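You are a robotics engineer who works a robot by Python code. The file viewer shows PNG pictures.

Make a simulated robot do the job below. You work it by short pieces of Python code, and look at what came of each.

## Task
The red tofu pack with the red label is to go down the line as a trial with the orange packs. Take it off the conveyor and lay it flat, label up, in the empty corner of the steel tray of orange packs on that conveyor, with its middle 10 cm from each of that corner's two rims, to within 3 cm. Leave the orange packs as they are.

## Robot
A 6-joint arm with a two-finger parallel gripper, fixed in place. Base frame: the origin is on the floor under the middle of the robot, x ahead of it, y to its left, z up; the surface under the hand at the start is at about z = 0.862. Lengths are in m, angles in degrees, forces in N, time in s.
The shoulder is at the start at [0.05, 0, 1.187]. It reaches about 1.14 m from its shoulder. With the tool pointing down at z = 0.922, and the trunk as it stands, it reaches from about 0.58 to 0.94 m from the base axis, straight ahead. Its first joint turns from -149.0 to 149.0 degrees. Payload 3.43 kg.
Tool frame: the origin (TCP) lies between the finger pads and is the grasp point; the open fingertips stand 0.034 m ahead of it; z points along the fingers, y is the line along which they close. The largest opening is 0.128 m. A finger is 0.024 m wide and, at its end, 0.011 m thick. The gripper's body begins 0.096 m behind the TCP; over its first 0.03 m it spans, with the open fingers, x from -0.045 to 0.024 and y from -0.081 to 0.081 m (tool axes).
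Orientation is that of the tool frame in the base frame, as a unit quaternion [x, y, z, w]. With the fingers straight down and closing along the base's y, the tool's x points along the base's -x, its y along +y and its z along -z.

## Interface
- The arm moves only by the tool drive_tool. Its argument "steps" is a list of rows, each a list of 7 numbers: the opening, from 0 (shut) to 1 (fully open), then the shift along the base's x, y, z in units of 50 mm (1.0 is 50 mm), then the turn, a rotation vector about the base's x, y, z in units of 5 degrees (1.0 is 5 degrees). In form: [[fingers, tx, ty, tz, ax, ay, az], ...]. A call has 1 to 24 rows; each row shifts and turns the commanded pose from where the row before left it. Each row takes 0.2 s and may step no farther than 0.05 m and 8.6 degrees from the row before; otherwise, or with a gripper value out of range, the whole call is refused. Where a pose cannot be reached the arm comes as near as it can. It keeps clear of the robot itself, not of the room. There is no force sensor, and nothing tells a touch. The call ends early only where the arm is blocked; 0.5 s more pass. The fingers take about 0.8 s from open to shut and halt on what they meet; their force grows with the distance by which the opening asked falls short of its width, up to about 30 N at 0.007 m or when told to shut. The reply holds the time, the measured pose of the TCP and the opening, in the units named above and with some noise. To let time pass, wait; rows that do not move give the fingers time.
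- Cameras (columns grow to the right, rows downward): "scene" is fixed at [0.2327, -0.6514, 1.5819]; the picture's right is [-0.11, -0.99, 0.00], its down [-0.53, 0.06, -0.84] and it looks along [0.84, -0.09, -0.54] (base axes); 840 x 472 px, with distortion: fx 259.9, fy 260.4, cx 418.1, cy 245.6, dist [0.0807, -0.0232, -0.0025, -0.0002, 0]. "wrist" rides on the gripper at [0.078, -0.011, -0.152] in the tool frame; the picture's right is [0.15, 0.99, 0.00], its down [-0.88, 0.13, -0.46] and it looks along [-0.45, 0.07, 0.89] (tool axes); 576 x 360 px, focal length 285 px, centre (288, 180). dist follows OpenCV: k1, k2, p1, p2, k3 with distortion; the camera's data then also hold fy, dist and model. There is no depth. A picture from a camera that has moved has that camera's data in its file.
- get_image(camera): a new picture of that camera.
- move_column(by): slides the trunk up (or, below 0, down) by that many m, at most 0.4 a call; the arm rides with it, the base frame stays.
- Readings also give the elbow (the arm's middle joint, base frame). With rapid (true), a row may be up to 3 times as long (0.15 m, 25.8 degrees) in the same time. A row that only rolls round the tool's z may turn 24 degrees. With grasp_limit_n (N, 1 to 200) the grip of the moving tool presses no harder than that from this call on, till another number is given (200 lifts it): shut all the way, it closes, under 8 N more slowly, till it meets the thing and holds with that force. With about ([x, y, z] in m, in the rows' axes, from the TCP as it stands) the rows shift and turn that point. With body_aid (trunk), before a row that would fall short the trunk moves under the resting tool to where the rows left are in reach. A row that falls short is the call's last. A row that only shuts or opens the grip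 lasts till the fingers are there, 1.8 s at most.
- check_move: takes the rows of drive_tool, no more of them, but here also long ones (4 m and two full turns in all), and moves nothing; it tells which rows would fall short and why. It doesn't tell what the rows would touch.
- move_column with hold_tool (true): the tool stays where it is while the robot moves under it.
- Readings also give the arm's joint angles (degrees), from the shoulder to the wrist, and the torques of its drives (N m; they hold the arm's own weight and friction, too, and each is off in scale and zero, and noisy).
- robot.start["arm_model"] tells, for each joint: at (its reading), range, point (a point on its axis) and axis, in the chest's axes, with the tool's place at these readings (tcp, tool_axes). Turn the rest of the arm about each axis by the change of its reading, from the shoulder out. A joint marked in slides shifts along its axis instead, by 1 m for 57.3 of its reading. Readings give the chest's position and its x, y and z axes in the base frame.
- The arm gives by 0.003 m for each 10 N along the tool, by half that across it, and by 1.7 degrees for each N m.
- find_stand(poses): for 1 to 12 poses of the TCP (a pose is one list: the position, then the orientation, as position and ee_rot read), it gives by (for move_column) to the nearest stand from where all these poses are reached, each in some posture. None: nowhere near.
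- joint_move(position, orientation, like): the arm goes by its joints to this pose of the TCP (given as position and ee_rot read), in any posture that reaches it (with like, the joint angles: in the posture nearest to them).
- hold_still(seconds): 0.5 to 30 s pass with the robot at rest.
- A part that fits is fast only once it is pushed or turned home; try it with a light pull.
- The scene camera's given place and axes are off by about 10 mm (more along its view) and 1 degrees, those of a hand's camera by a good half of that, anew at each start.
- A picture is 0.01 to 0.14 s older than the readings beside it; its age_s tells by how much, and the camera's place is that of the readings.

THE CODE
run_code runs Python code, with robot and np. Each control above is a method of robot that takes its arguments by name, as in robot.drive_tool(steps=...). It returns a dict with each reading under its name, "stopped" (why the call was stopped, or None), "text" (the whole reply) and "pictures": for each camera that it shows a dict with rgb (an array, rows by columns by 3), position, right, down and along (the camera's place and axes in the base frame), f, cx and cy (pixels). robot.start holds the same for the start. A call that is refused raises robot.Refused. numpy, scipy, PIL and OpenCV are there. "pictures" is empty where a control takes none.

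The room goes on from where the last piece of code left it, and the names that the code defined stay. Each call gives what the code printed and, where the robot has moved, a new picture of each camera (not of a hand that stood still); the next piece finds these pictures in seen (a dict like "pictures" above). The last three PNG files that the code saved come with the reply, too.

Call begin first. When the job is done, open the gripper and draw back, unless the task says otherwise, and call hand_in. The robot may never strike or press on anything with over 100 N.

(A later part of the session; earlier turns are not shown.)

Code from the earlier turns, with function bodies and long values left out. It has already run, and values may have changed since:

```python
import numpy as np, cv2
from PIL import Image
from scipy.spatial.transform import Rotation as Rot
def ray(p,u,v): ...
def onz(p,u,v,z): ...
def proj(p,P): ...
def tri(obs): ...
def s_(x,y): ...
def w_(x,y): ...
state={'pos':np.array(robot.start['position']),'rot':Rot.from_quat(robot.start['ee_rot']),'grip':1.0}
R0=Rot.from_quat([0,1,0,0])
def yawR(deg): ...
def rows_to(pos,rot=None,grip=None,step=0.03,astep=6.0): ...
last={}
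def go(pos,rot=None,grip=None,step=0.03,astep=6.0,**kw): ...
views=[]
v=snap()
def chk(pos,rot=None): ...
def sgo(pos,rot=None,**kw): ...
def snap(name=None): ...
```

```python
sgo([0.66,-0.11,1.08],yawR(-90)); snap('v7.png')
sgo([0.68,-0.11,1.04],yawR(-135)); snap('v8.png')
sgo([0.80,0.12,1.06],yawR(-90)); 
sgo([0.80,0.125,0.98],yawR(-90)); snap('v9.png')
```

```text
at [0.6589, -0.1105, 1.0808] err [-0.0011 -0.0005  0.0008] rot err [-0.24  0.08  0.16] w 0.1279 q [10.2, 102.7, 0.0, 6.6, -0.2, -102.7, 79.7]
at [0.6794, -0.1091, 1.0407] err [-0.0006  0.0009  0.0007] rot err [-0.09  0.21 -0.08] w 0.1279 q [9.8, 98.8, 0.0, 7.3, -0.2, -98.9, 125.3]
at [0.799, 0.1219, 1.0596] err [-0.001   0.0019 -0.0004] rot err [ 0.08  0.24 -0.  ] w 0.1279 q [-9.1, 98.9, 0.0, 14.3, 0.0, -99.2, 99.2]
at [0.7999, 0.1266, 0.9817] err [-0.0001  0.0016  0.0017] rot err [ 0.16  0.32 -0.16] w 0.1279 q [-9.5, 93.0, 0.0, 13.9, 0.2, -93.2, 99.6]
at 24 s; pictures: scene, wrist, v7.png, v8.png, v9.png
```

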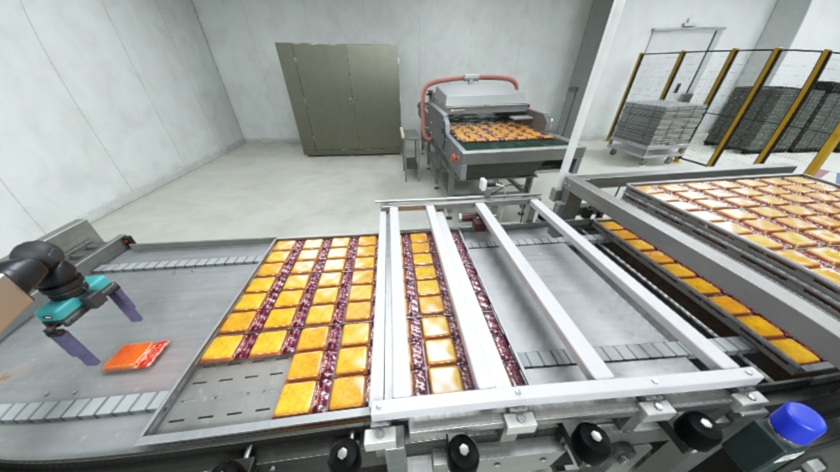

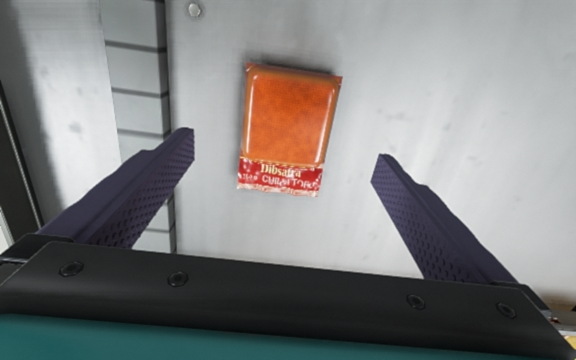

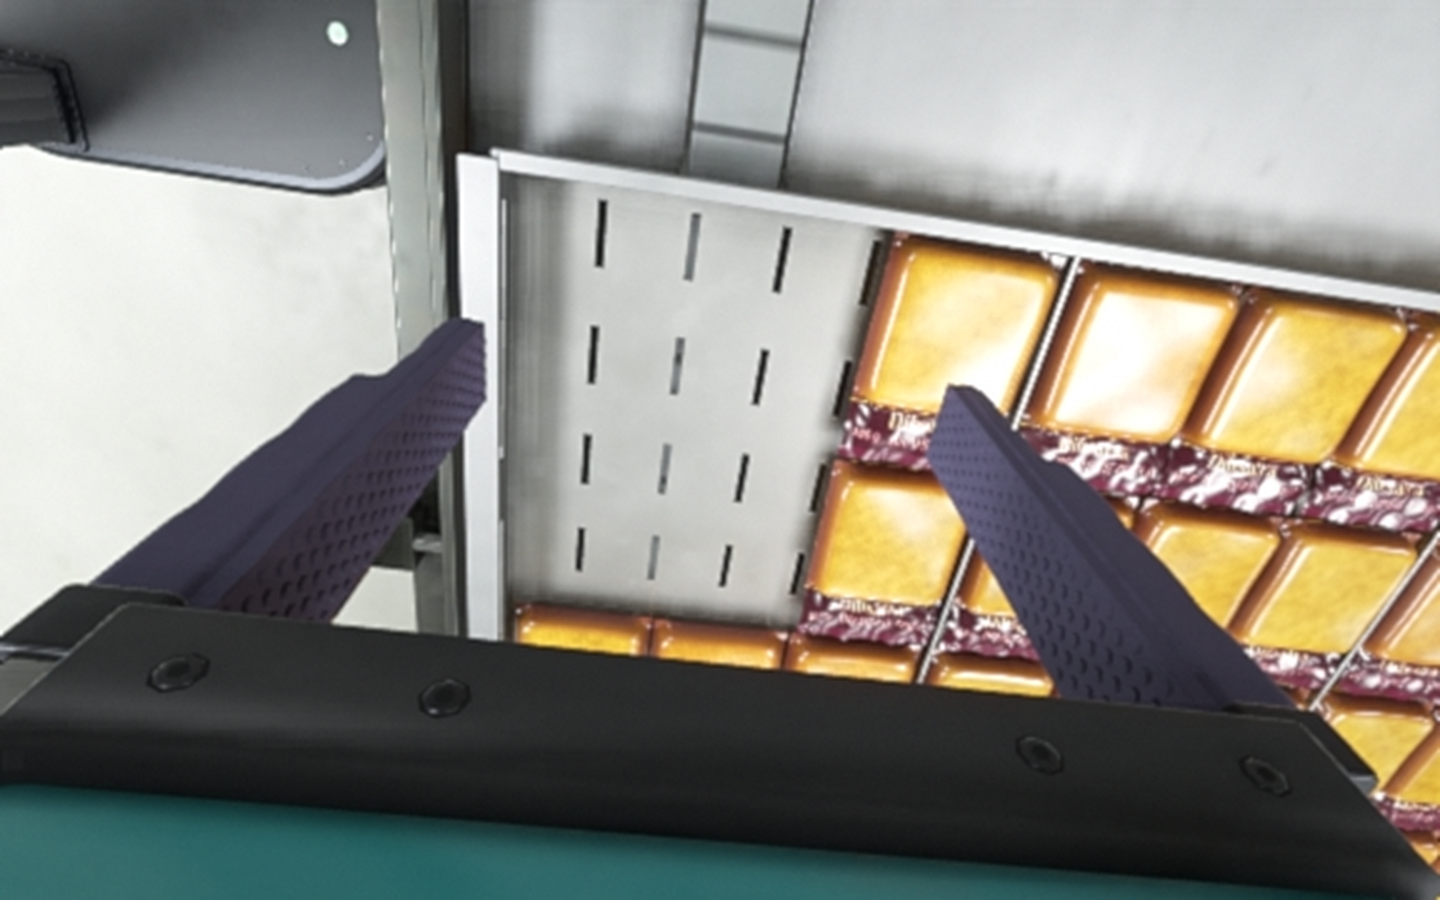

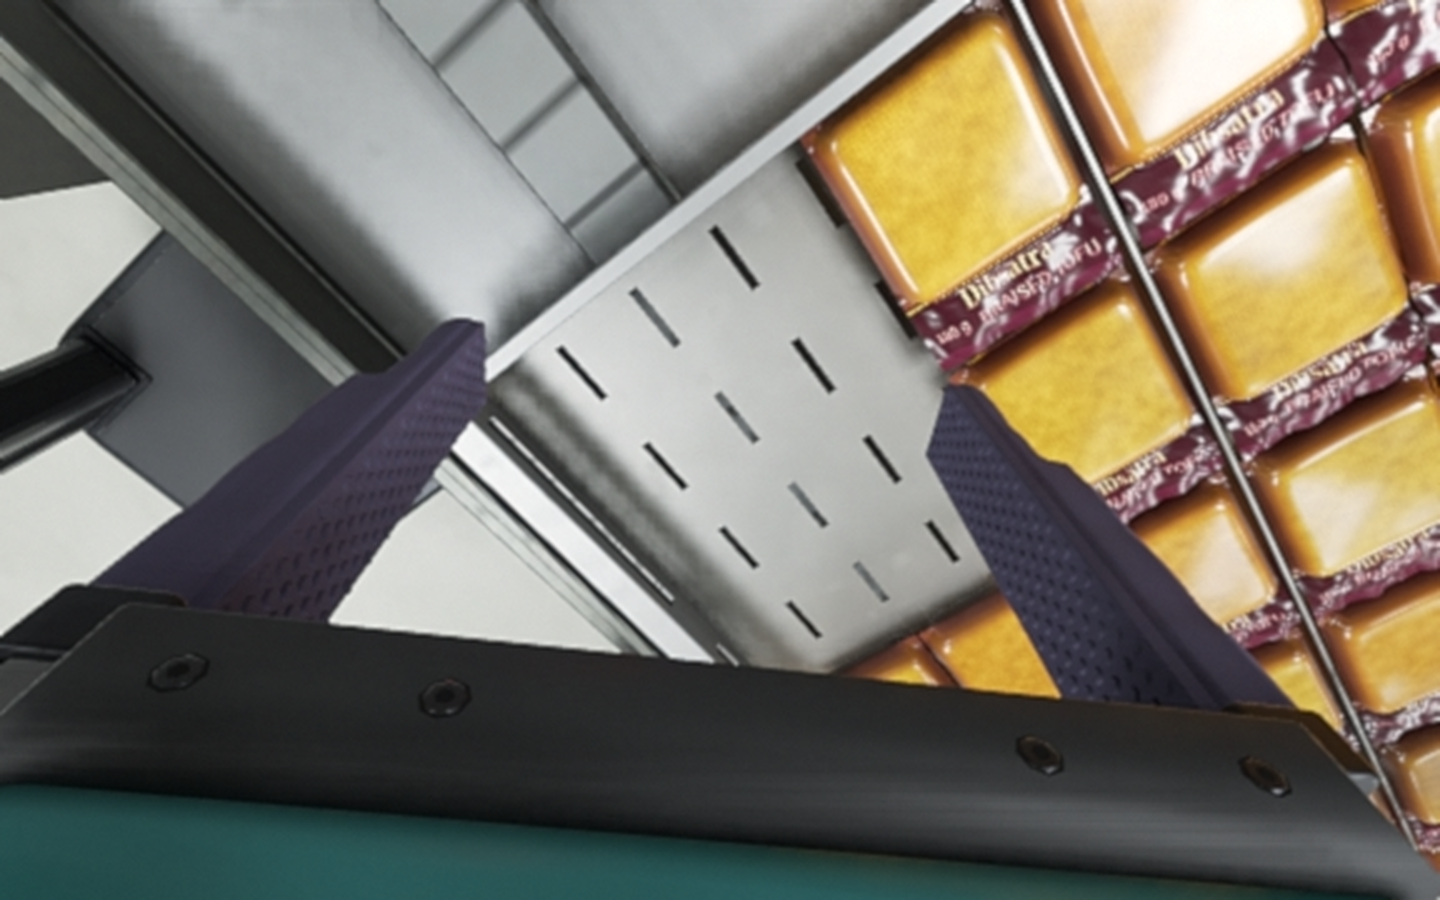

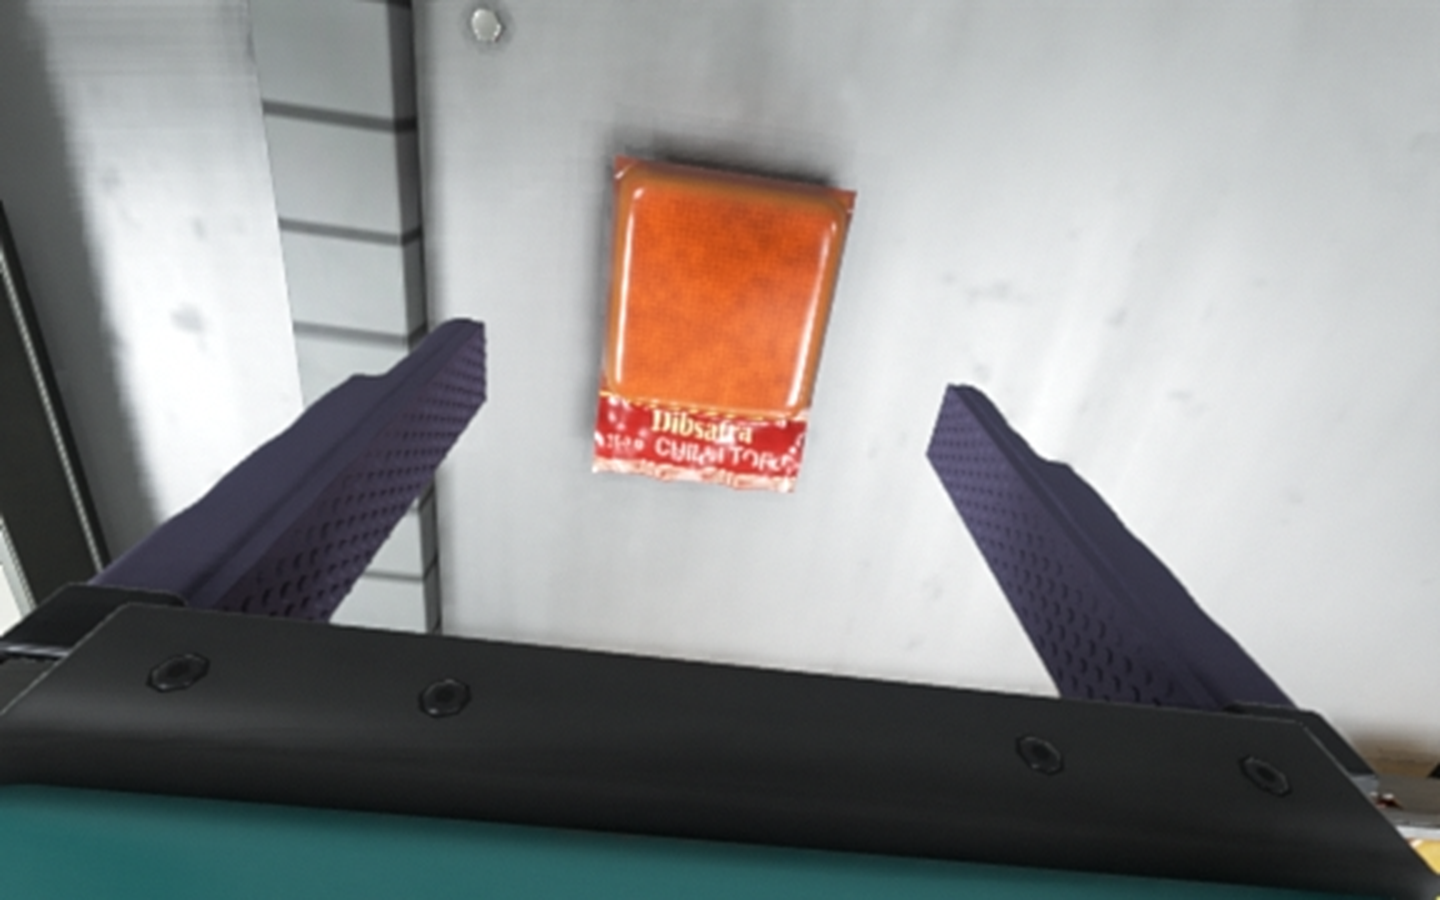

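```python
from scipy.optimize import least_squares
obs={
'A':{0:(650,160),1:(866,190),2:(779,96),3:(648,97),9:(615,156)},
'B':{0:(638,305),1:(831,353),2:(874,243),3:(828,126),9:(856,191)},
'C':{0:(434,281),1:(604,326),2:(686,381),3:(782,371),4:(966,101),6:(1252,261),9:(794,492)},
'D':{0:(428,128),1:(616,156),2:(580,258),3:(624,352),4:(785,74),6:(1211,102),9:(592,472)},
'screw1':{0:(720,77),1:(954,94),9:(486,24)},
'screw2':{0:(847,95),1:(1096,117)},
's00':{7:(602,233),8:(581,372),2:(96,208)},
's01':{7:(593,354),8:(665,466),6:(598,70),5:(519,169),2:(33,278)},
's02':{7:(586,459),8:(738,547),6:(488,151),5:(518,300),4:(448,561)},
's03':{7:(580,549),8:(803,619),6:(387,226),5:(517,412)},
's10':{7:(692,246),8:(655,317),6:(772,83),4:(525,381)},
's11':{7:(677,366),8:(737,417),6:(656,163),5:(616,183),4:(523,481),2:(113,347)},
's12':{7:(664,468),8:(808,505),6:(549,235),5:(606,312),4:(522,569),2:(48,412)},
's13':{7:(653,557),8:(870,581),6:(451,302),5:(598,422)},
's20':{7:(783,260),8:(735,257),6:(820,173),5:(729,46),4:(609,392)},
's21':{7:(761,377),8:(813,365),6:(707,246),5:(710,196),4:(602,489),2:(190,409)},
's22':{7:(742,477),8:(882,459),6:(603,312),5:(693,323),4:(595,576),2:(124,469)},
's23':{7:(726,565),8:(942,541),5:(680,432),2:(63,525)},
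'flange':{7:(459,154),4:(288,317)},
'rimout':{7:(492,149),4:(320,310)},
'rimin':{7:(499,168),4:(326,331)},
}
def w_(x,y): return (x/2.5,y/2.5)
def corr(p,c):
    M=np.stack([p['right'],p['down'],p['along']],1)
    M2=M@Rot.from_rotvec(c[3:6]).as_matrix()
    q=dict(p);q['position']=p['position']+M@c[:3];q['right'],q['down'],q['along']=M2.T
    return q
names=list(obs)
X0=np.array([tri([(views[i]['pic'],*w_(*uv)) for i,uv in obs[n].items()])[0] for n in names])
def res(x):
    c=x[:6];X=x[6:].reshape(-1,3);r=[]
    ps=[corr(v['pic'],c) for v in views]
    for n,P in zip(names,X):
        for i,uv in obs[n].items(): r+=list((proj(ps[i],P)[0]-w_(*uv))/0.7)
    r+=list(c[:3]/0.006)+list(c[3:]/0.012)
    return np.array(r)
sol=least_squares(res,np.r_[np.zeros(6),X0.ravel()],loss='soft_l1')
C=sol.x[:6];print('cam corr',C[:3],np.degrees(C[3:]),'rms',np.sqrt(np.mean(res(sol.x)[:-6]**2))*0.7)
cov=np.linalg.inv(sol.jac.T@sol.jac);sd=np.sqrt(np.diag(cov));print(sd[:6])
PT=dict(zip(names,sol.x[6:].reshape(-1,3)))
for n,a,s in zip(names,X0,sd[6:].reshape(-1,3)): print(n,PT[n],a,s)
# finger tip check
v=views[9];p=corr(v['pic'],C);Rt=Rot.from_quat(v['r']['ee_rot']);t=np.array(v['r']['position'])
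for q in [(.012,-.064,.034),(-.012,-.064,.034),(.012,.064,.034),(-.012,.064,.034)]:
    print(q,proj(p,t+Rt.apply(q))*2.5,proj(v['pic'],t+Rt.apply(q))*2.5)
```

```text
cam corr [ 0.0028 -0.0043 -0.0031] [-1.1906 -0.1904  0.7175] rms 0.5090105049294043
[0.001  0.0035 0.0065 0.0036 0.0023 0.0013]
A [0.7585 0.1768 0.874 ] [0.7553 0.1753 0.8686] [0.0005 0.0005 0.0078]
B [0.8418 0.1767 0.875 ] [0.8398 0.1763 0.8663] [0.0009 0.0005 0.008 ]
C [0.8421 0.0557 0.8775] [0.8395 0.0562 0.8743] [0.0006 0.0005 0.0074]
D [0.7582 0.0557 0.8794] [0.7555 0.0553 0.8768] [0.0005 0.0005 0.0074]
screw1 [0.7124 0.2103 0.8628] [0.7087 0.2075 0.8593] [0.0007 0.0006 0.0078]
screw2 [0.7126 0.2828 0.8561] [0.7082 0.2781 0.8555] [0.0009 0.0016 0.0084]
s00 [ 0.6051 -0.1042  0.8883] [ 0.6053 -0.102   0.8931] [0.0012 0.0013 0.0078]
s01 [ 0.601  -0.1699  0.8779] [ 0.5993 -0.17    0.876 ] [0.0006 0.0007 0.0075]
s02 [ 0.601  -0.2321  0.8808] [ 0.5978 -0.2358  0.869 ] [0.0008 0.0012 0.0078]
s03 [ 0.6002 -0.2962  0.8791] [ 0.5969 -0.3036  0.8621] [0.0009 0.0021 0.0082]
s10 [ 0.6464 -0.1072  0.8778] [ 0.6431 -0.1075  0.8689] [0.0006 0.0007 0.0077]
s11 [ 0.6462 -0.1697  0.8799] [ 0.6444 -0.1695  0.8763] [0.0005 0.0007 0.0075]
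s12 [ 0.6456 -0.2324  0.8806] [ 0.6446 -0.2328  0.8755] [0.0005 0.001  0.0075]
s13 [ 0.645  -0.2961  0.879 ] [ 0.6433 -0.3024  0.8626] [0.0006 0.0019 0.008 ]
s20 [ 0.6915 -0.1071  0.8783] [ 0.6887 -0.1065  0.8711] [0.0005 0.0005 0.0076]
s21 [ 0.6912 -0.1698  0.8792] [ 0.6894 -0.1693  0.8747] [0.0004 0.0008 0.0075]
s22 [ 0.6906 -0.2327  0.8801] [ 0.6897 -0.2327  0.8741] [0.0005 0.0012 0.0076]
s23 [ 0.6905 -0.2939  0.8826] [ 0.6906 -0.2908  0.8797] [0.0006 0.0019 0.0077]
flange [ 0.5473 -0.0726  0.9171] [ 0.544 -0.074  0.914] [0.0016 0.001  0.0081]
rimout [ 0.5591 -0.0696  0.911 ] [ 0.5558 -0.0707  0.908 ] [0.0015 0.001  0.0081]
rimin [ 0.5645 -0.0758  0.9193] [ 0.5615 -0.077   0.9164] [0.0017 0.0012 0.0084]
(0.012, -0.064, 0.034) [[488.5731 323.6836]] [[494.8927 317.8193]]
(-0.012, -0.064, 0.034) [[490.0224 403.3429]] [[494.454  399.3939]]
(0.012, 0.064, 0.034) [[944.5677 381.9416]] [[955.7557 383.425 ]]
(-0.012, 0.064, 0.034) [[921.9244 455.3469]] [[931.6778 458.2905]]
at 24 s; pictures: none, as the robot has not moved
```

```python
def grip(g,n=5,**kw):
    r=robot.drive_tool(steps=[[float(g),0,0,0,0,0,0]]*n,**kw); state['grip']=g; last.update(r)
    print('grip',r['gripper_width'],r['position'],r['stopped'],r['joint torques']); return r
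grip(0.65); v=snap('g1.png')
p=corr(v['pic'],C);Rt=Rot.from_quat(v['r']['ee_rot']);t=np.array(v['r']['position']);h=v['r']['gripper_width']/2
for q in [(.012,-h,.034),(-.012,-h,.034),(.012,h,.034),(-.012,h,.034)]:
    print(q,proj(p,t+Rt.apply(q))*2.5)
grip(0.88)
sgo([0.800,0.124,0.935],yawR(-90),step=0.015); v=snap('g2.png'); print(v['r']['text'])
```

```text
grip 0.0827 [0.7998, 0.1263, 0.9818] None [1.85, 19.76, 0.55, 1.23, -0.18, -0.35, -0.07]
(0.012, -0.04135, 0.034) [[571.9623 334.4291]]
(-0.012, -0.04135, 0.034) [[568.8567 412.9538]]
(0.012, 0.04135, 0.034) [[866.6196 372.0494]]
(-0.012, 0.04135, 0.034) [[847.9451 446.5275]]
grip 0.1129 [0.7997, 0.1263, 0.9817] None [1.43, 20.59, 1.15, 0.92, -0.2, -0.35, -0.06]
at [0.7997, 0.1249, 0.9344] err [-0.0003  0.0009 -0.0006] rot err [ 0.16  0.16 -0.16] w 0.1129 q [-9.4, 89.5, 0.0, 13.8, 0.2, -89.7, 99.5]
time: 29.7
position: [0.7996, 0.1248, 0.9349]
ee_rot: [0.708, 0.706, 0.0, -0.002]
gripper_width: 0.1129
joint angles: [-9.4, 89.6, 0.0, 13.8, 0.2, -89.7, 99.4]
joint torques: [1.48, 20.66, 1.09, -0.78, -0.29, -0.41, 0.0]
elbow: [0.7039, 0.1092, 1.1815]
trunk travel left (down, up): [-0.662, 0.048]
chest position: [-0.0007, 0.0002, 1.1868]
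chest axes: [[1.0, 0.0, 0.0001], [0.0, 1.0, 0.0], [-0.0001, 0.0, 1.0]]
at 30 s; pictures: scene, wrist, g1.png, g2.png
```

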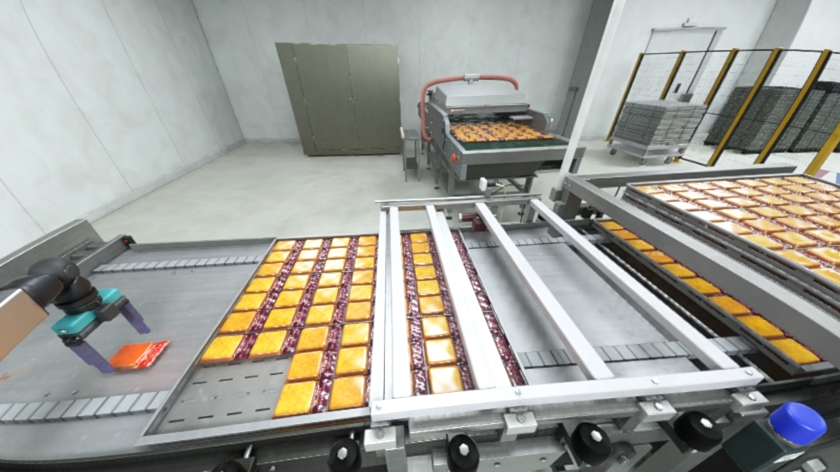

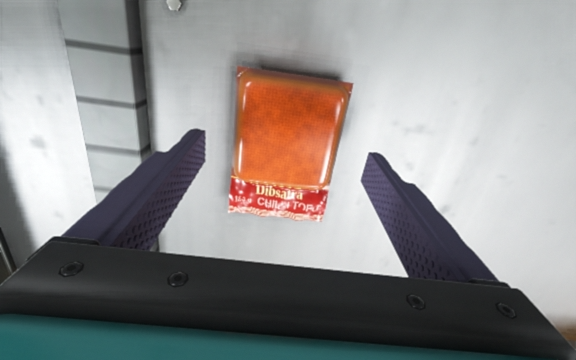

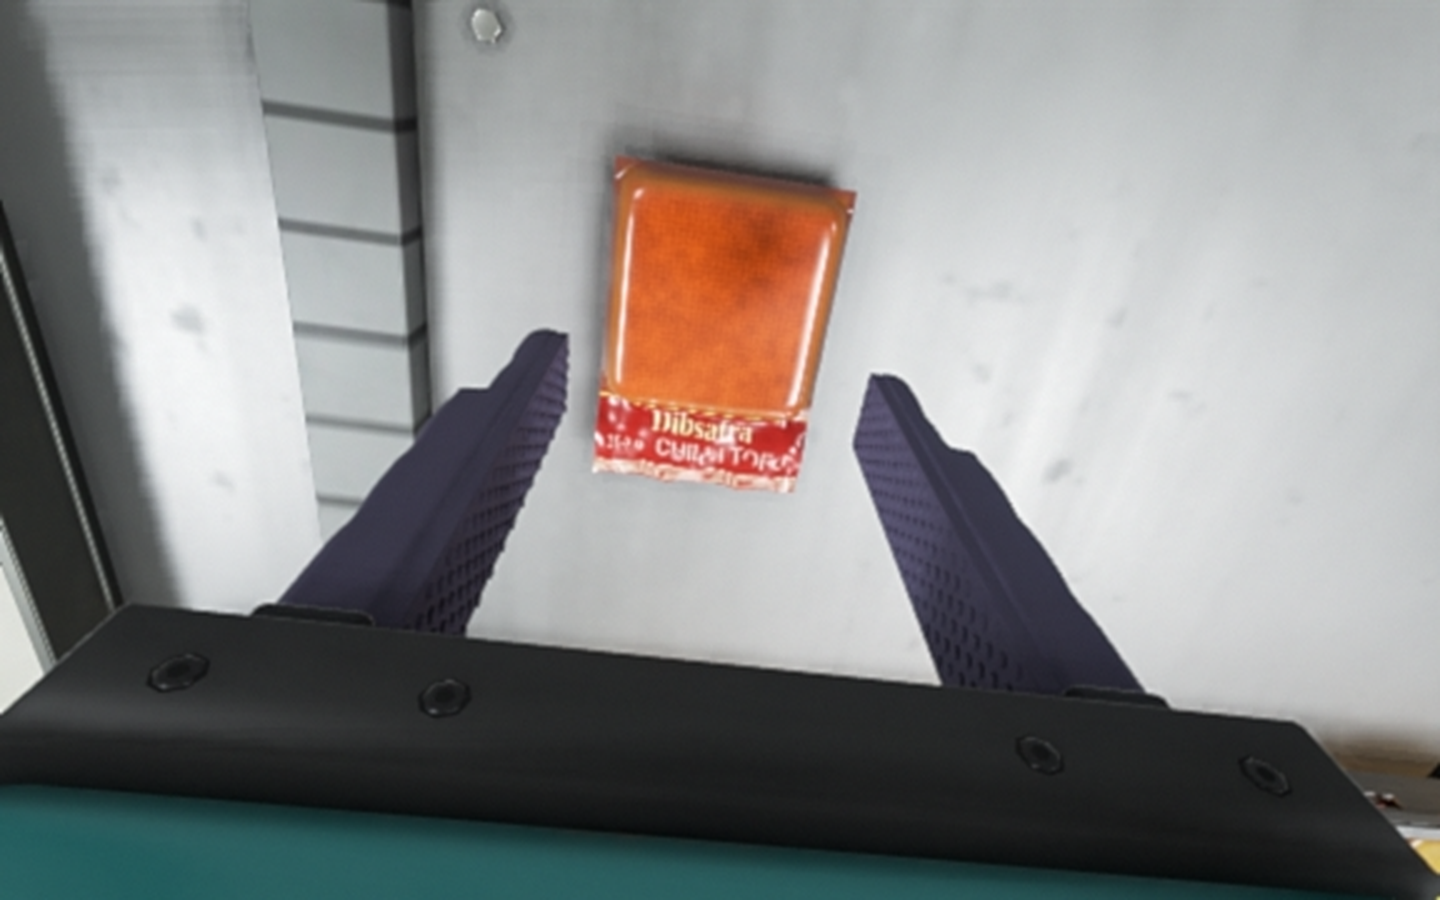

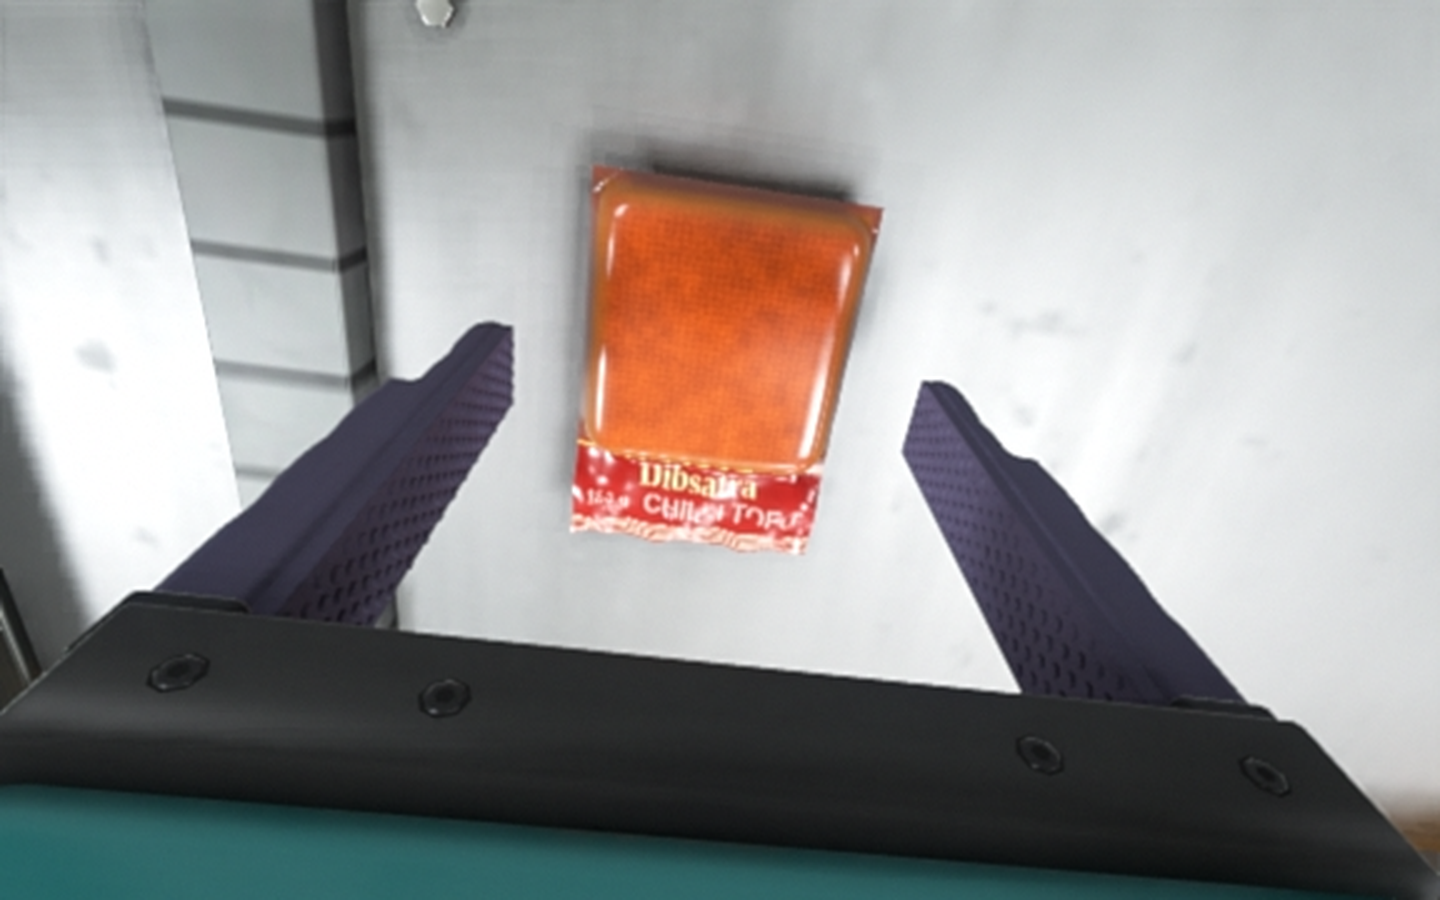

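```python
obs['A'][11]=(594,166);obs['B'][11]=(882,208);obs['C'][11]=(804,553);obs['D'][11]=(570,531);obs['screw1'][11]=(435,10)
obs['m1']={9:(997,289),11:(1050,322),3:(928,273)}
obs['m2']={10:(1059,468),3:(991,357),2:(825,497),1:(624,503)}
obs['m3']={9:(187,317),11:(95,353),3:(309,225)}
obs['ch1']={9:(262,105),11:(161,101),3:(384,55)}
obs['ch2']={9:(279,222),11:(190,245),3:(390,147)}
obs['ch3']={9:(295,325),11:(215,362),3:(396,229)}
tips={9:[(484,323),(486,398),(948,385),(927,455)],10:[(568,334),(567,408),(869,375),(853,446)],11:[(513,326),(513,402),(921,381),(903,452)]}
def fit():
    global C,PT
    names=list(obs)
    X0=np.array([tri([(views[i]['pic'],*w_(*uv)) for i,uv in obs[n].items()])[0] for n in names])
    def res(x):
        c=x[:6];X=x[8:].reshape(-1,3);r=[]
        ps=[corr(v['pic'],c) for v in views]
        for n,P in zip(names,X):
            for i,uv in obs[n].items(): r+=list((proj(ps[i],P)[0]-w_(*uv))/0.6)
        for i,l in tips.items():
            v=views[i];Rt=Rot.from_quat(v['r']['ee_rot']);t=np.array(v['r']['position']);h=v['r']['gripper_width']/2+x[6];a=0.012+x[7]
            for q,uv in zip([(a,-h,.034),(-a,-h,.034),(a,h,.034),(-a,h,.034)],l):
                r+=list((proj(ps[i],t+Rt.apply(q))[0]-w_(*uv))/0.6)
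        r+=list(c[:3]/0.006)+list(c[3:]/0.012)+list(x[6:8]/0.001)
        return np.array(r)
    sol=least_squares(res,np.r_[np.zeros(8),X0.ravel()],loss='soft_l1')
    C=sol.x[:6];print('cam corr',C[:3],np.degrees(C[3:]),sol.x[6:8],'rms',np.sqrt(np.mean(res(sol.x)[:-8]**2))*0.6)
    sd=np.sqrt(np.diag(np.linalg.inv(sol.jac.T@sol.jac)))
    PT=dict(zip(names,sol.x[8:].reshape(-1,3)))
    for n,s in zip(names,sd[8:].reshape(-1,3)): print(n,PT[n],s)
fit()
```

```text
cam corr [ 0.0019 -0.0012  0.0006] [-0.4229 -0.0852  0.7217] [ 0.0002 -0.001 ] rms 1.7435956659994365
A [0.7586 0.1771 0.8663] [0.0005 0.0004 0.0028]
B [0.8425 0.1769 0.8685] [0.0009 0.0005 0.0033]
C [0.8422 0.0561 0.8736] [0.0005 0.0004 0.0014]
D [0.7582 0.0561 0.8759] [0.0004 0.0004 0.0013]
screw1 [0.7115 0.2108 0.8559] [0.0007 0.0005 0.0024]
screw2 [0.7117 0.2827 0.8537] [0.0011 0.0014 0.0037]
s00 [ 0.605  -0.1045  0.8852] [0.0012 0.0011 0.0026]
s01 [ 0.6007 -0.17    0.8741] [0.0005 0.0006 0.0017]
s02 [ 0.6004 -0.233   0.8746] [0.0007 0.0012 0.0027]
s03 [ 0.5997 -0.2976  0.8724] [0.0009 0.0022 0.004 ]
s10 [ 0.6461 -0.1073  0.8742] [0.0005 0.0006 0.0023]
s11 [ 0.646  -0.1698  0.8756] [0.0004 0.0006 0.0017]
s12 [ 0.6454 -0.2329  0.8754] [0.0004 0.0009 0.0019]
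s13 [ 0.6448 -0.2969  0.8732] [0.0006 0.0018 0.0035]
s20 [ 0.6913 -0.107   0.8754] [0.0004 0.0005 0.0023]
s21 [ 0.691  -0.1699  0.8746] [0.0004 0.0007 0.0019]
s22 [ 0.6905 -0.2333  0.8746] [0.0004 0.0011 0.002 ]
s23 [ 0.6904 -0.2948  0.8766] [0.0005 0.0016 0.0023]
flange [ 0.5465 -0.0734  0.9126] [0.0014 0.0009 0.0032]
rimout [ 0.5584 -0.0702  0.9066] [0.0013 0.0008 0.0032]
rimin [ 0.5638 -0.0765  0.9148] [0.0016 0.0012 0.0042]
m1 [0.9221 0.1389 0.8235] [0.0105 0.0054 0.0241]
m2 [0.9575 0.0737 0.8601] [0.0026 0.0017 0.0042]
m3 [0.5883 0.0923 0.8515] [0.0023 0.0014 0.0032]
ch1 [0.6389 0.1773 0.8666] [0.0019 0.0007 0.0034]
ch2 [0.6381 0.1385 0.8652] [0.0019 0.0009 0.0034]
ch3 [0.6379 0.1001 0.8644] [0.0019 0.0012 0.0033]
at 30 s; pictures: none, as the robot has not moved
```

```python
del obs['m1']; fit()
sgo([0.8003,0.125,0.910],step=0.01); print(last['joint torques'])
sgo([0.8003,0.125,0.8985],step=0.004); print(last['joint torques'])
v=snap('g3.png'); print(v['r']['text'])
s=robot.get_image(camera='scene')['pictures']['scene']['rgb']
Image.fromarray(s[280:420,30:230]).resize((1200,840),Image.LANCZOS).save('s.png')
```

```text
cam corr [ 0.0021 -0.0014  0.0002] [-0.4847 -0.1015  0.7165] [ 0.0003 -0.0009] rms 0.8744566713192513
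A [0.7586 0.1771 0.8666] [0.0005 0.0005 0.0029]
B [0.8426 0.177  0.8688] [0.0009 0.0005 0.0035]
C [0.8422 0.0561 0.8739] [0.0005 0.0004 0.0015]
D [0.7582 0.0561 0.8762] [0.0004 0.0004 0.0013]
screw1 [0.7116 0.2109 0.8562] [0.0006 0.0005 0.0023]
screw2 [0.7118 0.2827 0.854 ] [0.0011 0.0014 0.0037]
s00 [ 0.605  -0.1044  0.8856] [0.0012 0.0011 0.0026]
s01 [ 0.6007 -0.17    0.8745] [0.0005 0.0006 0.0017]
s02 [ 0.6004 -0.233   0.8753] [0.0007 0.0012 0.0027]
s03 [ 0.5997 -0.2975  0.873 ] [0.0009 0.0022 0.0039]
s10 [ 0.6462 -0.1073  0.8747] [0.0005 0.0006 0.0023]
s11 [ 0.646  -0.1698  0.8761] [0.0004 0.0006 0.0017]
s12 [ 0.6454 -0.2329  0.876 ] [0.0004 0.0009 0.0019]
s13 [ 0.6448 -0.2969  0.8738] [0.0005 0.0018 0.0034]
s20 [ 0.6913 -0.107   0.8758] [0.0004 0.0005 0.0023]
s21 [ 0.691  -0.1699  0.8751] [0.0004 0.0007 0.0019]
s22 [ 0.6905 -0.2332  0.8752] [0.0004 0.0011 0.0021]
s23 [ 0.6904 -0.2947  0.8773] [0.0005 0.0016 0.0023]
flange [ 0.5466 -0.0733  0.9131] [0.0014 0.0009 0.0032]
rimout [ 0.5585 -0.0702  0.9072] [0.0012 0.0008 0.0032]
rimin [ 0.5639 -0.0765  0.9153] [0.0016 0.0012 0.0042]
m2 [0.9577 0.0736 0.8602] [0.0026 0.0017 0.0042]
m3 [0.5882 0.0923 0.8518] [0.0023 0.0014 0.0032]
ch1 [0.6389 0.1773 0.867 ] [0.0019 0.0007 0.0034]
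ch2 [0.638  0.1385 0.8654] [0.002  0.0009 0.0035]
ch3 [0.6379 0.1001 0.8646] [0.0019 0.0012 0.0034]
at [0.7996, 0.1256, 0.9098] err [-0.0007  0.0006 -0.0002] rot err [ 0.16  0.16 -0.16] w 0.1129 q [-9.4, 87.7, 0.0, 13.9, 0.2, -87.9, 99.5]
[1.27, 20.8, 0.94, -1.41, -0.2, -0.26, -0.06]
at [0.7984, 0.125, 0.8989] err [-0.0019  0.      0.0004] rot err [ 0.16  0.16 -0.16] w 0.1129 q [-9.4, 86.9, 0.0, 13.9, 0.2, -87.1, 99.5]
[1.12, 20.42, 1.1, -1.64, -0.18, -0.37, -0.06]
time: 32.3
position: [0.7984, 0.1251, 0.8987]
ee_rot: [0.708, 0.706, 0.0, -0.002]
gripper_width: 0.1129
joint angles: [-9.4, 86.9, 0.0, 13.9, 0.2, -87.0, 99.5]
joint torques: [1.72, 20.65, 0.2, -1.86, -0.21, -0.41, -0.01]
elbow: [0.6998, 0.1082, 1.155]
trunk travel left (down, up): [-0.662, 0.048]
chest position: [-0.0007, 0.0002, 1.1868]
chest axes: [[1.0, 0.0, 0.0], [0.0, 1.0, 0.0], [0.0, 0.0, 1.0]]
at 32 s; pictures: scene, wrist, g3.png, s.png
```

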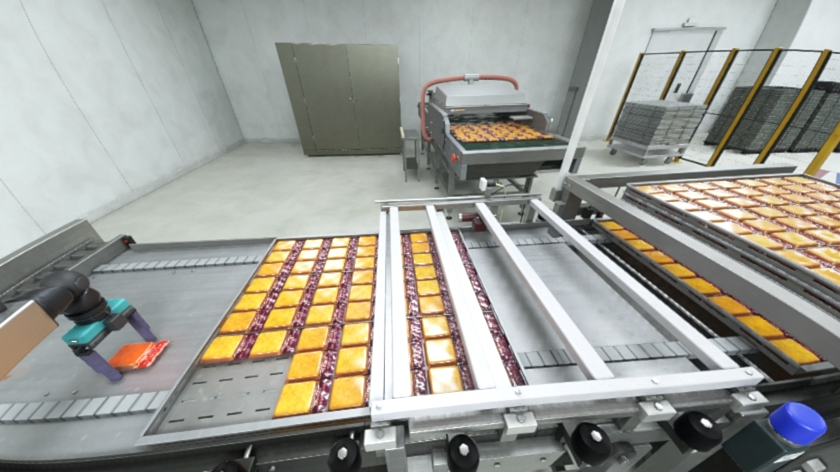

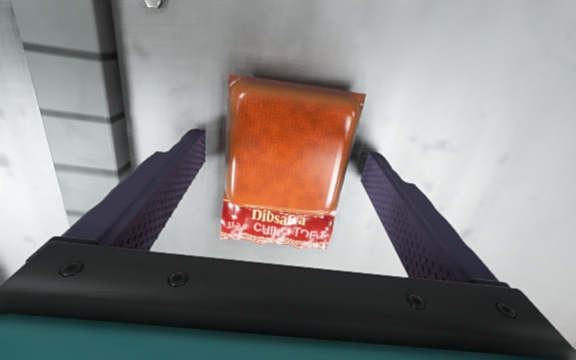

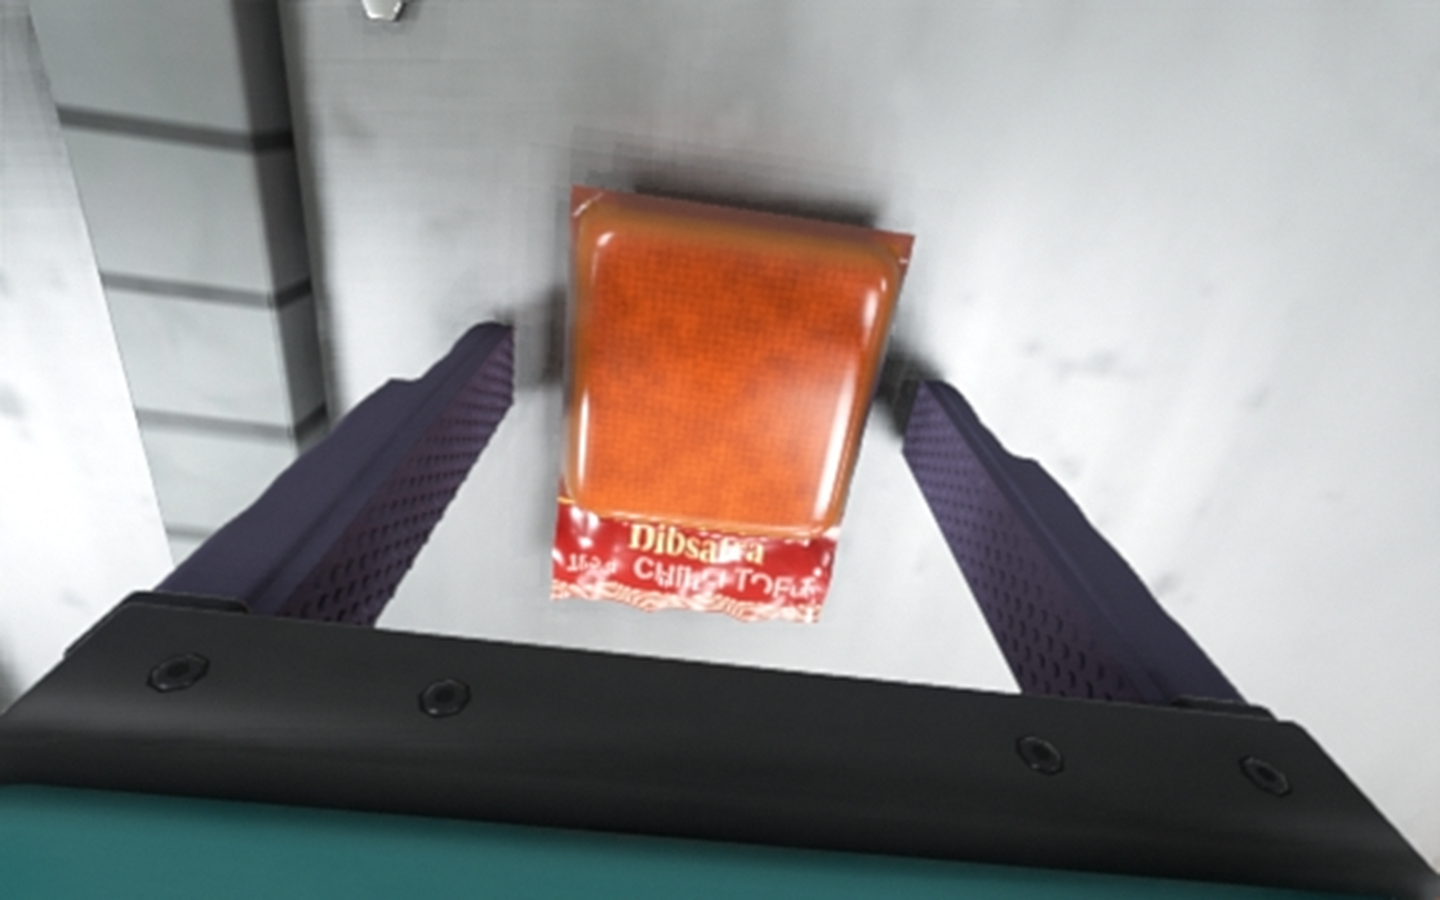

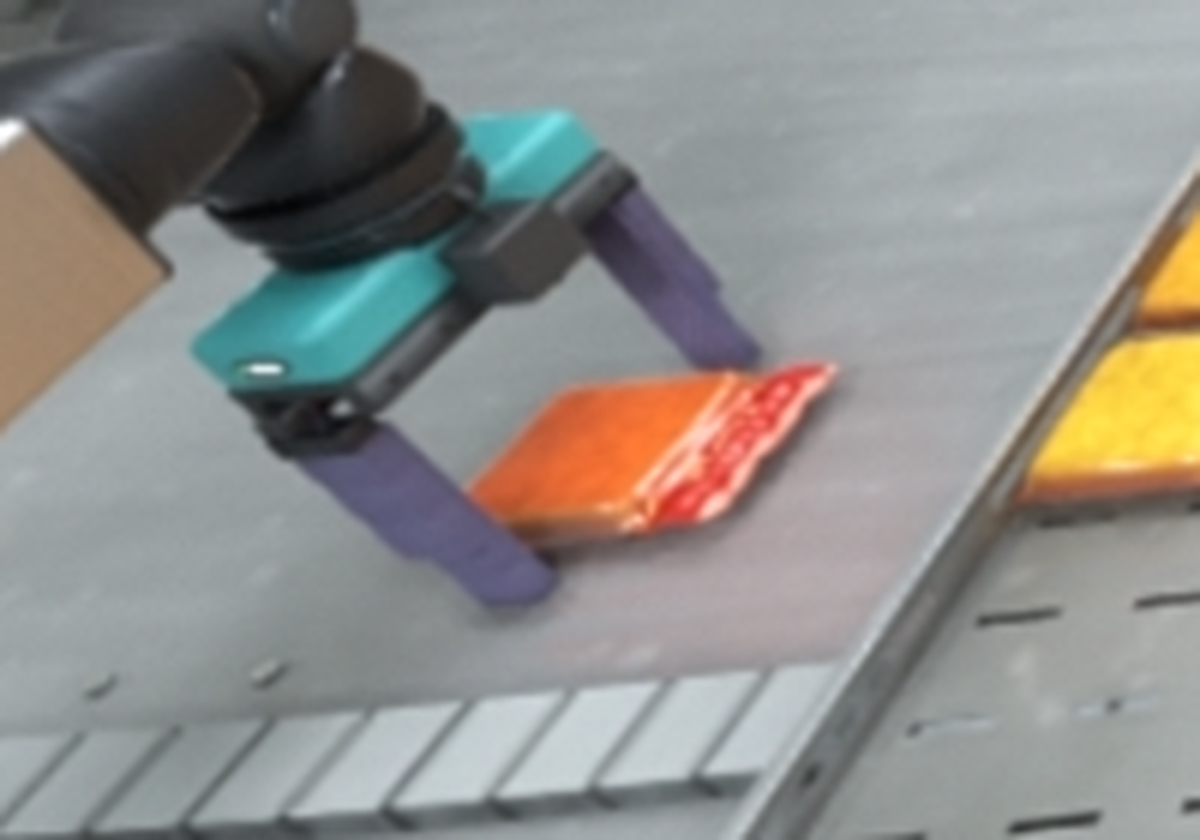

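```python
sgo([0.8018,0.126,0.898],step=0.004); print(last['joint torques'])
grip(0.72,n=4,grasp_limit_n=12)
grip(0.0,n=6,grasp_limit_n=12)
v=snap('g4.png'); print(v['r']['text'])
```

```text
at [0.8011, 0.1266, 0.8991] err [-0.0007  0.0006  0.0011] rot err [ 0.16  0.16 -0.16] w 0.1129 q [-9.5, 86.9, 0.0, 13.9, 0.2, -87.1, 99.6]
[1.12, 20.11, 0.66, -1.59, -0.21, -0.38, 0.05]
grip 0.0929 [0.8014, 0.1268, 0.8987] None [1.19, 20.26, 0.89, -1.55, -0.23, -0.3, 0.01]
grip 0.0705 [0.8014, 0.128, 0.8993] None [1.94, 20.02, 0.81, -1.34, -0.23, -0.27, 0.03]
time: 38.1
position: [0.8014, 0.128, 0.8993]
ee_rot: [0.708, 0.706, -0.001, -0.002]
gripper_width: 0.0705
joint angles: [-9.5, 86.9, 0.0, 14.0, 0.2, -87.0, 99.6]
joint torques: [1.5, 20.31, 0.49, -1.18, -0.27, -0.21, -0.04]
elbow: [0.7031, 0.1104, 1.1497]
trunk travel left (down, up): [-0.662, 0.048]
chest position: [-0.0007, 0.0002, 1.1868]
chest axes: [[1.0, 0.0, 0.0001], [0.0, 1.0, 0.0], [-0.0001, 0.0, 1.0]]
at 38 s; pictures: scene, wrist, g4.png
```

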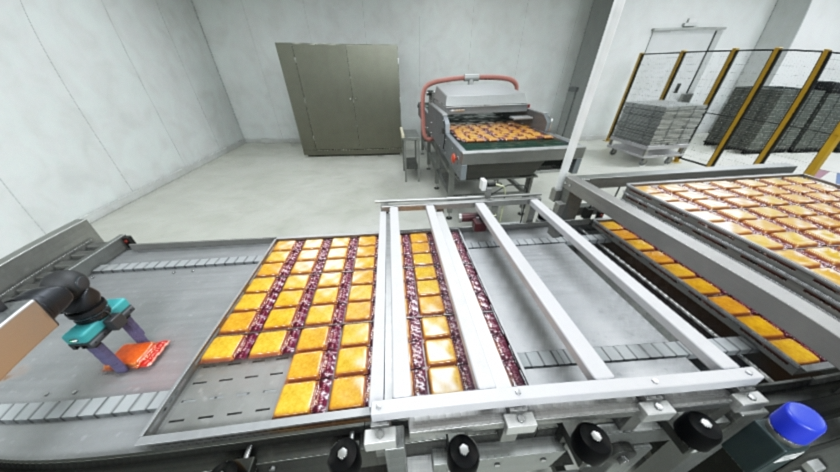

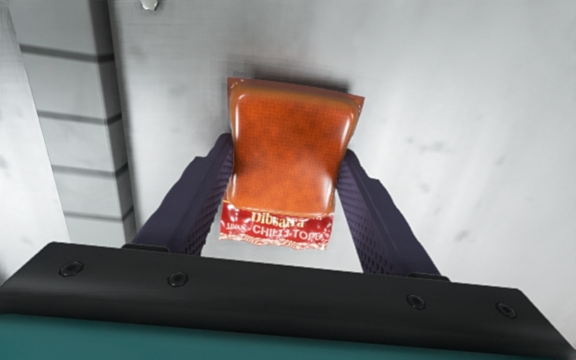

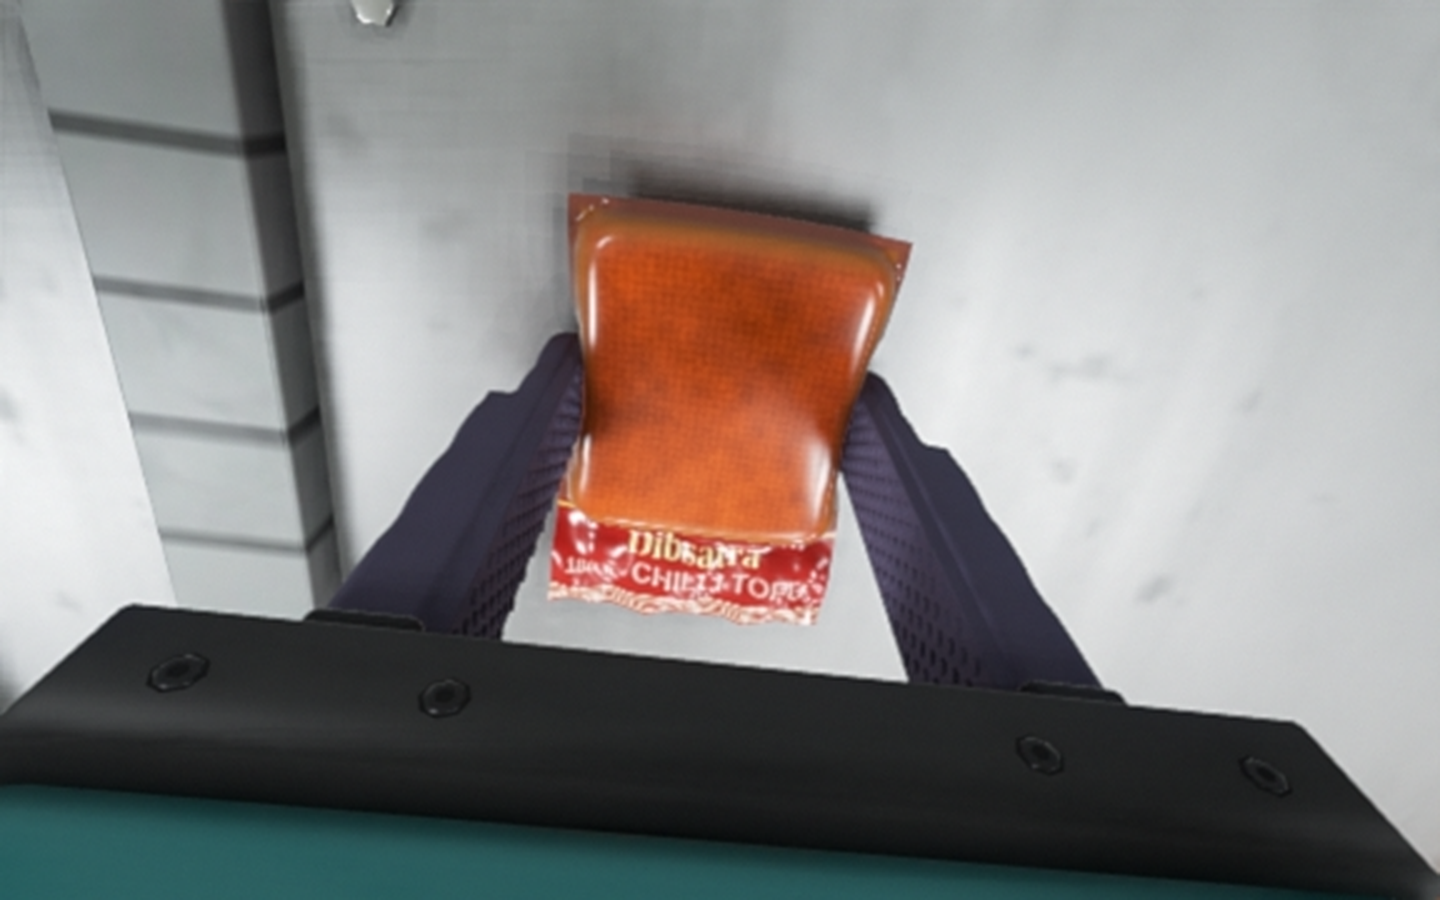

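```python
sgo([0.8018,0.126,0.920],step=0.004); print(last['joint torques'])
v=snap('g5.png'); print(v['r']['text'])
s=robot.get_image(camera='scene')['pictures']['scene']['rgb']
Image.fromarray(s[280:420,30:230]).resize((1200,840),Image.LANCZOS).save('s.png')
```

```text
at [0.8008, 0.1267, 0.9212] err [-0.001   0.0007  0.0012] rot err [ 0.08  0.08 -0.08] w 0.0819 q [-9.6, 88.5, 0.0, 13.9, 0.1, -88.6, 99.7]
[1.34, 20.25, 0.83, -0.05, -0.27, -0.47, -0.02]
time: 40.2
position: [0.8008, 0.1268, 0.9209]
ee_rot: [0.708, 0.707, 0.0, -0.001]
gripper_width: 0.0739
joint angles: [-9.6, 88.5, 0.0, 13.9, 0.1, -88.6, 99.7]
joint torques: [1.99, 20.7, 0.66, -1.19, -0.19, -0.42, -0.04]
elbow: [0.7017, 0.1094, 1.1688]
trunk travel left (down, up): [-0.662, 0.048]
chest position: [-0.0006, 0.0002, 1.1868]
chest axes: [[1.0, 0.0, 0.0], [0.0, 1.0, 0.0], [0.0, 0.0, 1.0]]
at 41 s; pictures: scene, wrist, g5.png, s.png
```

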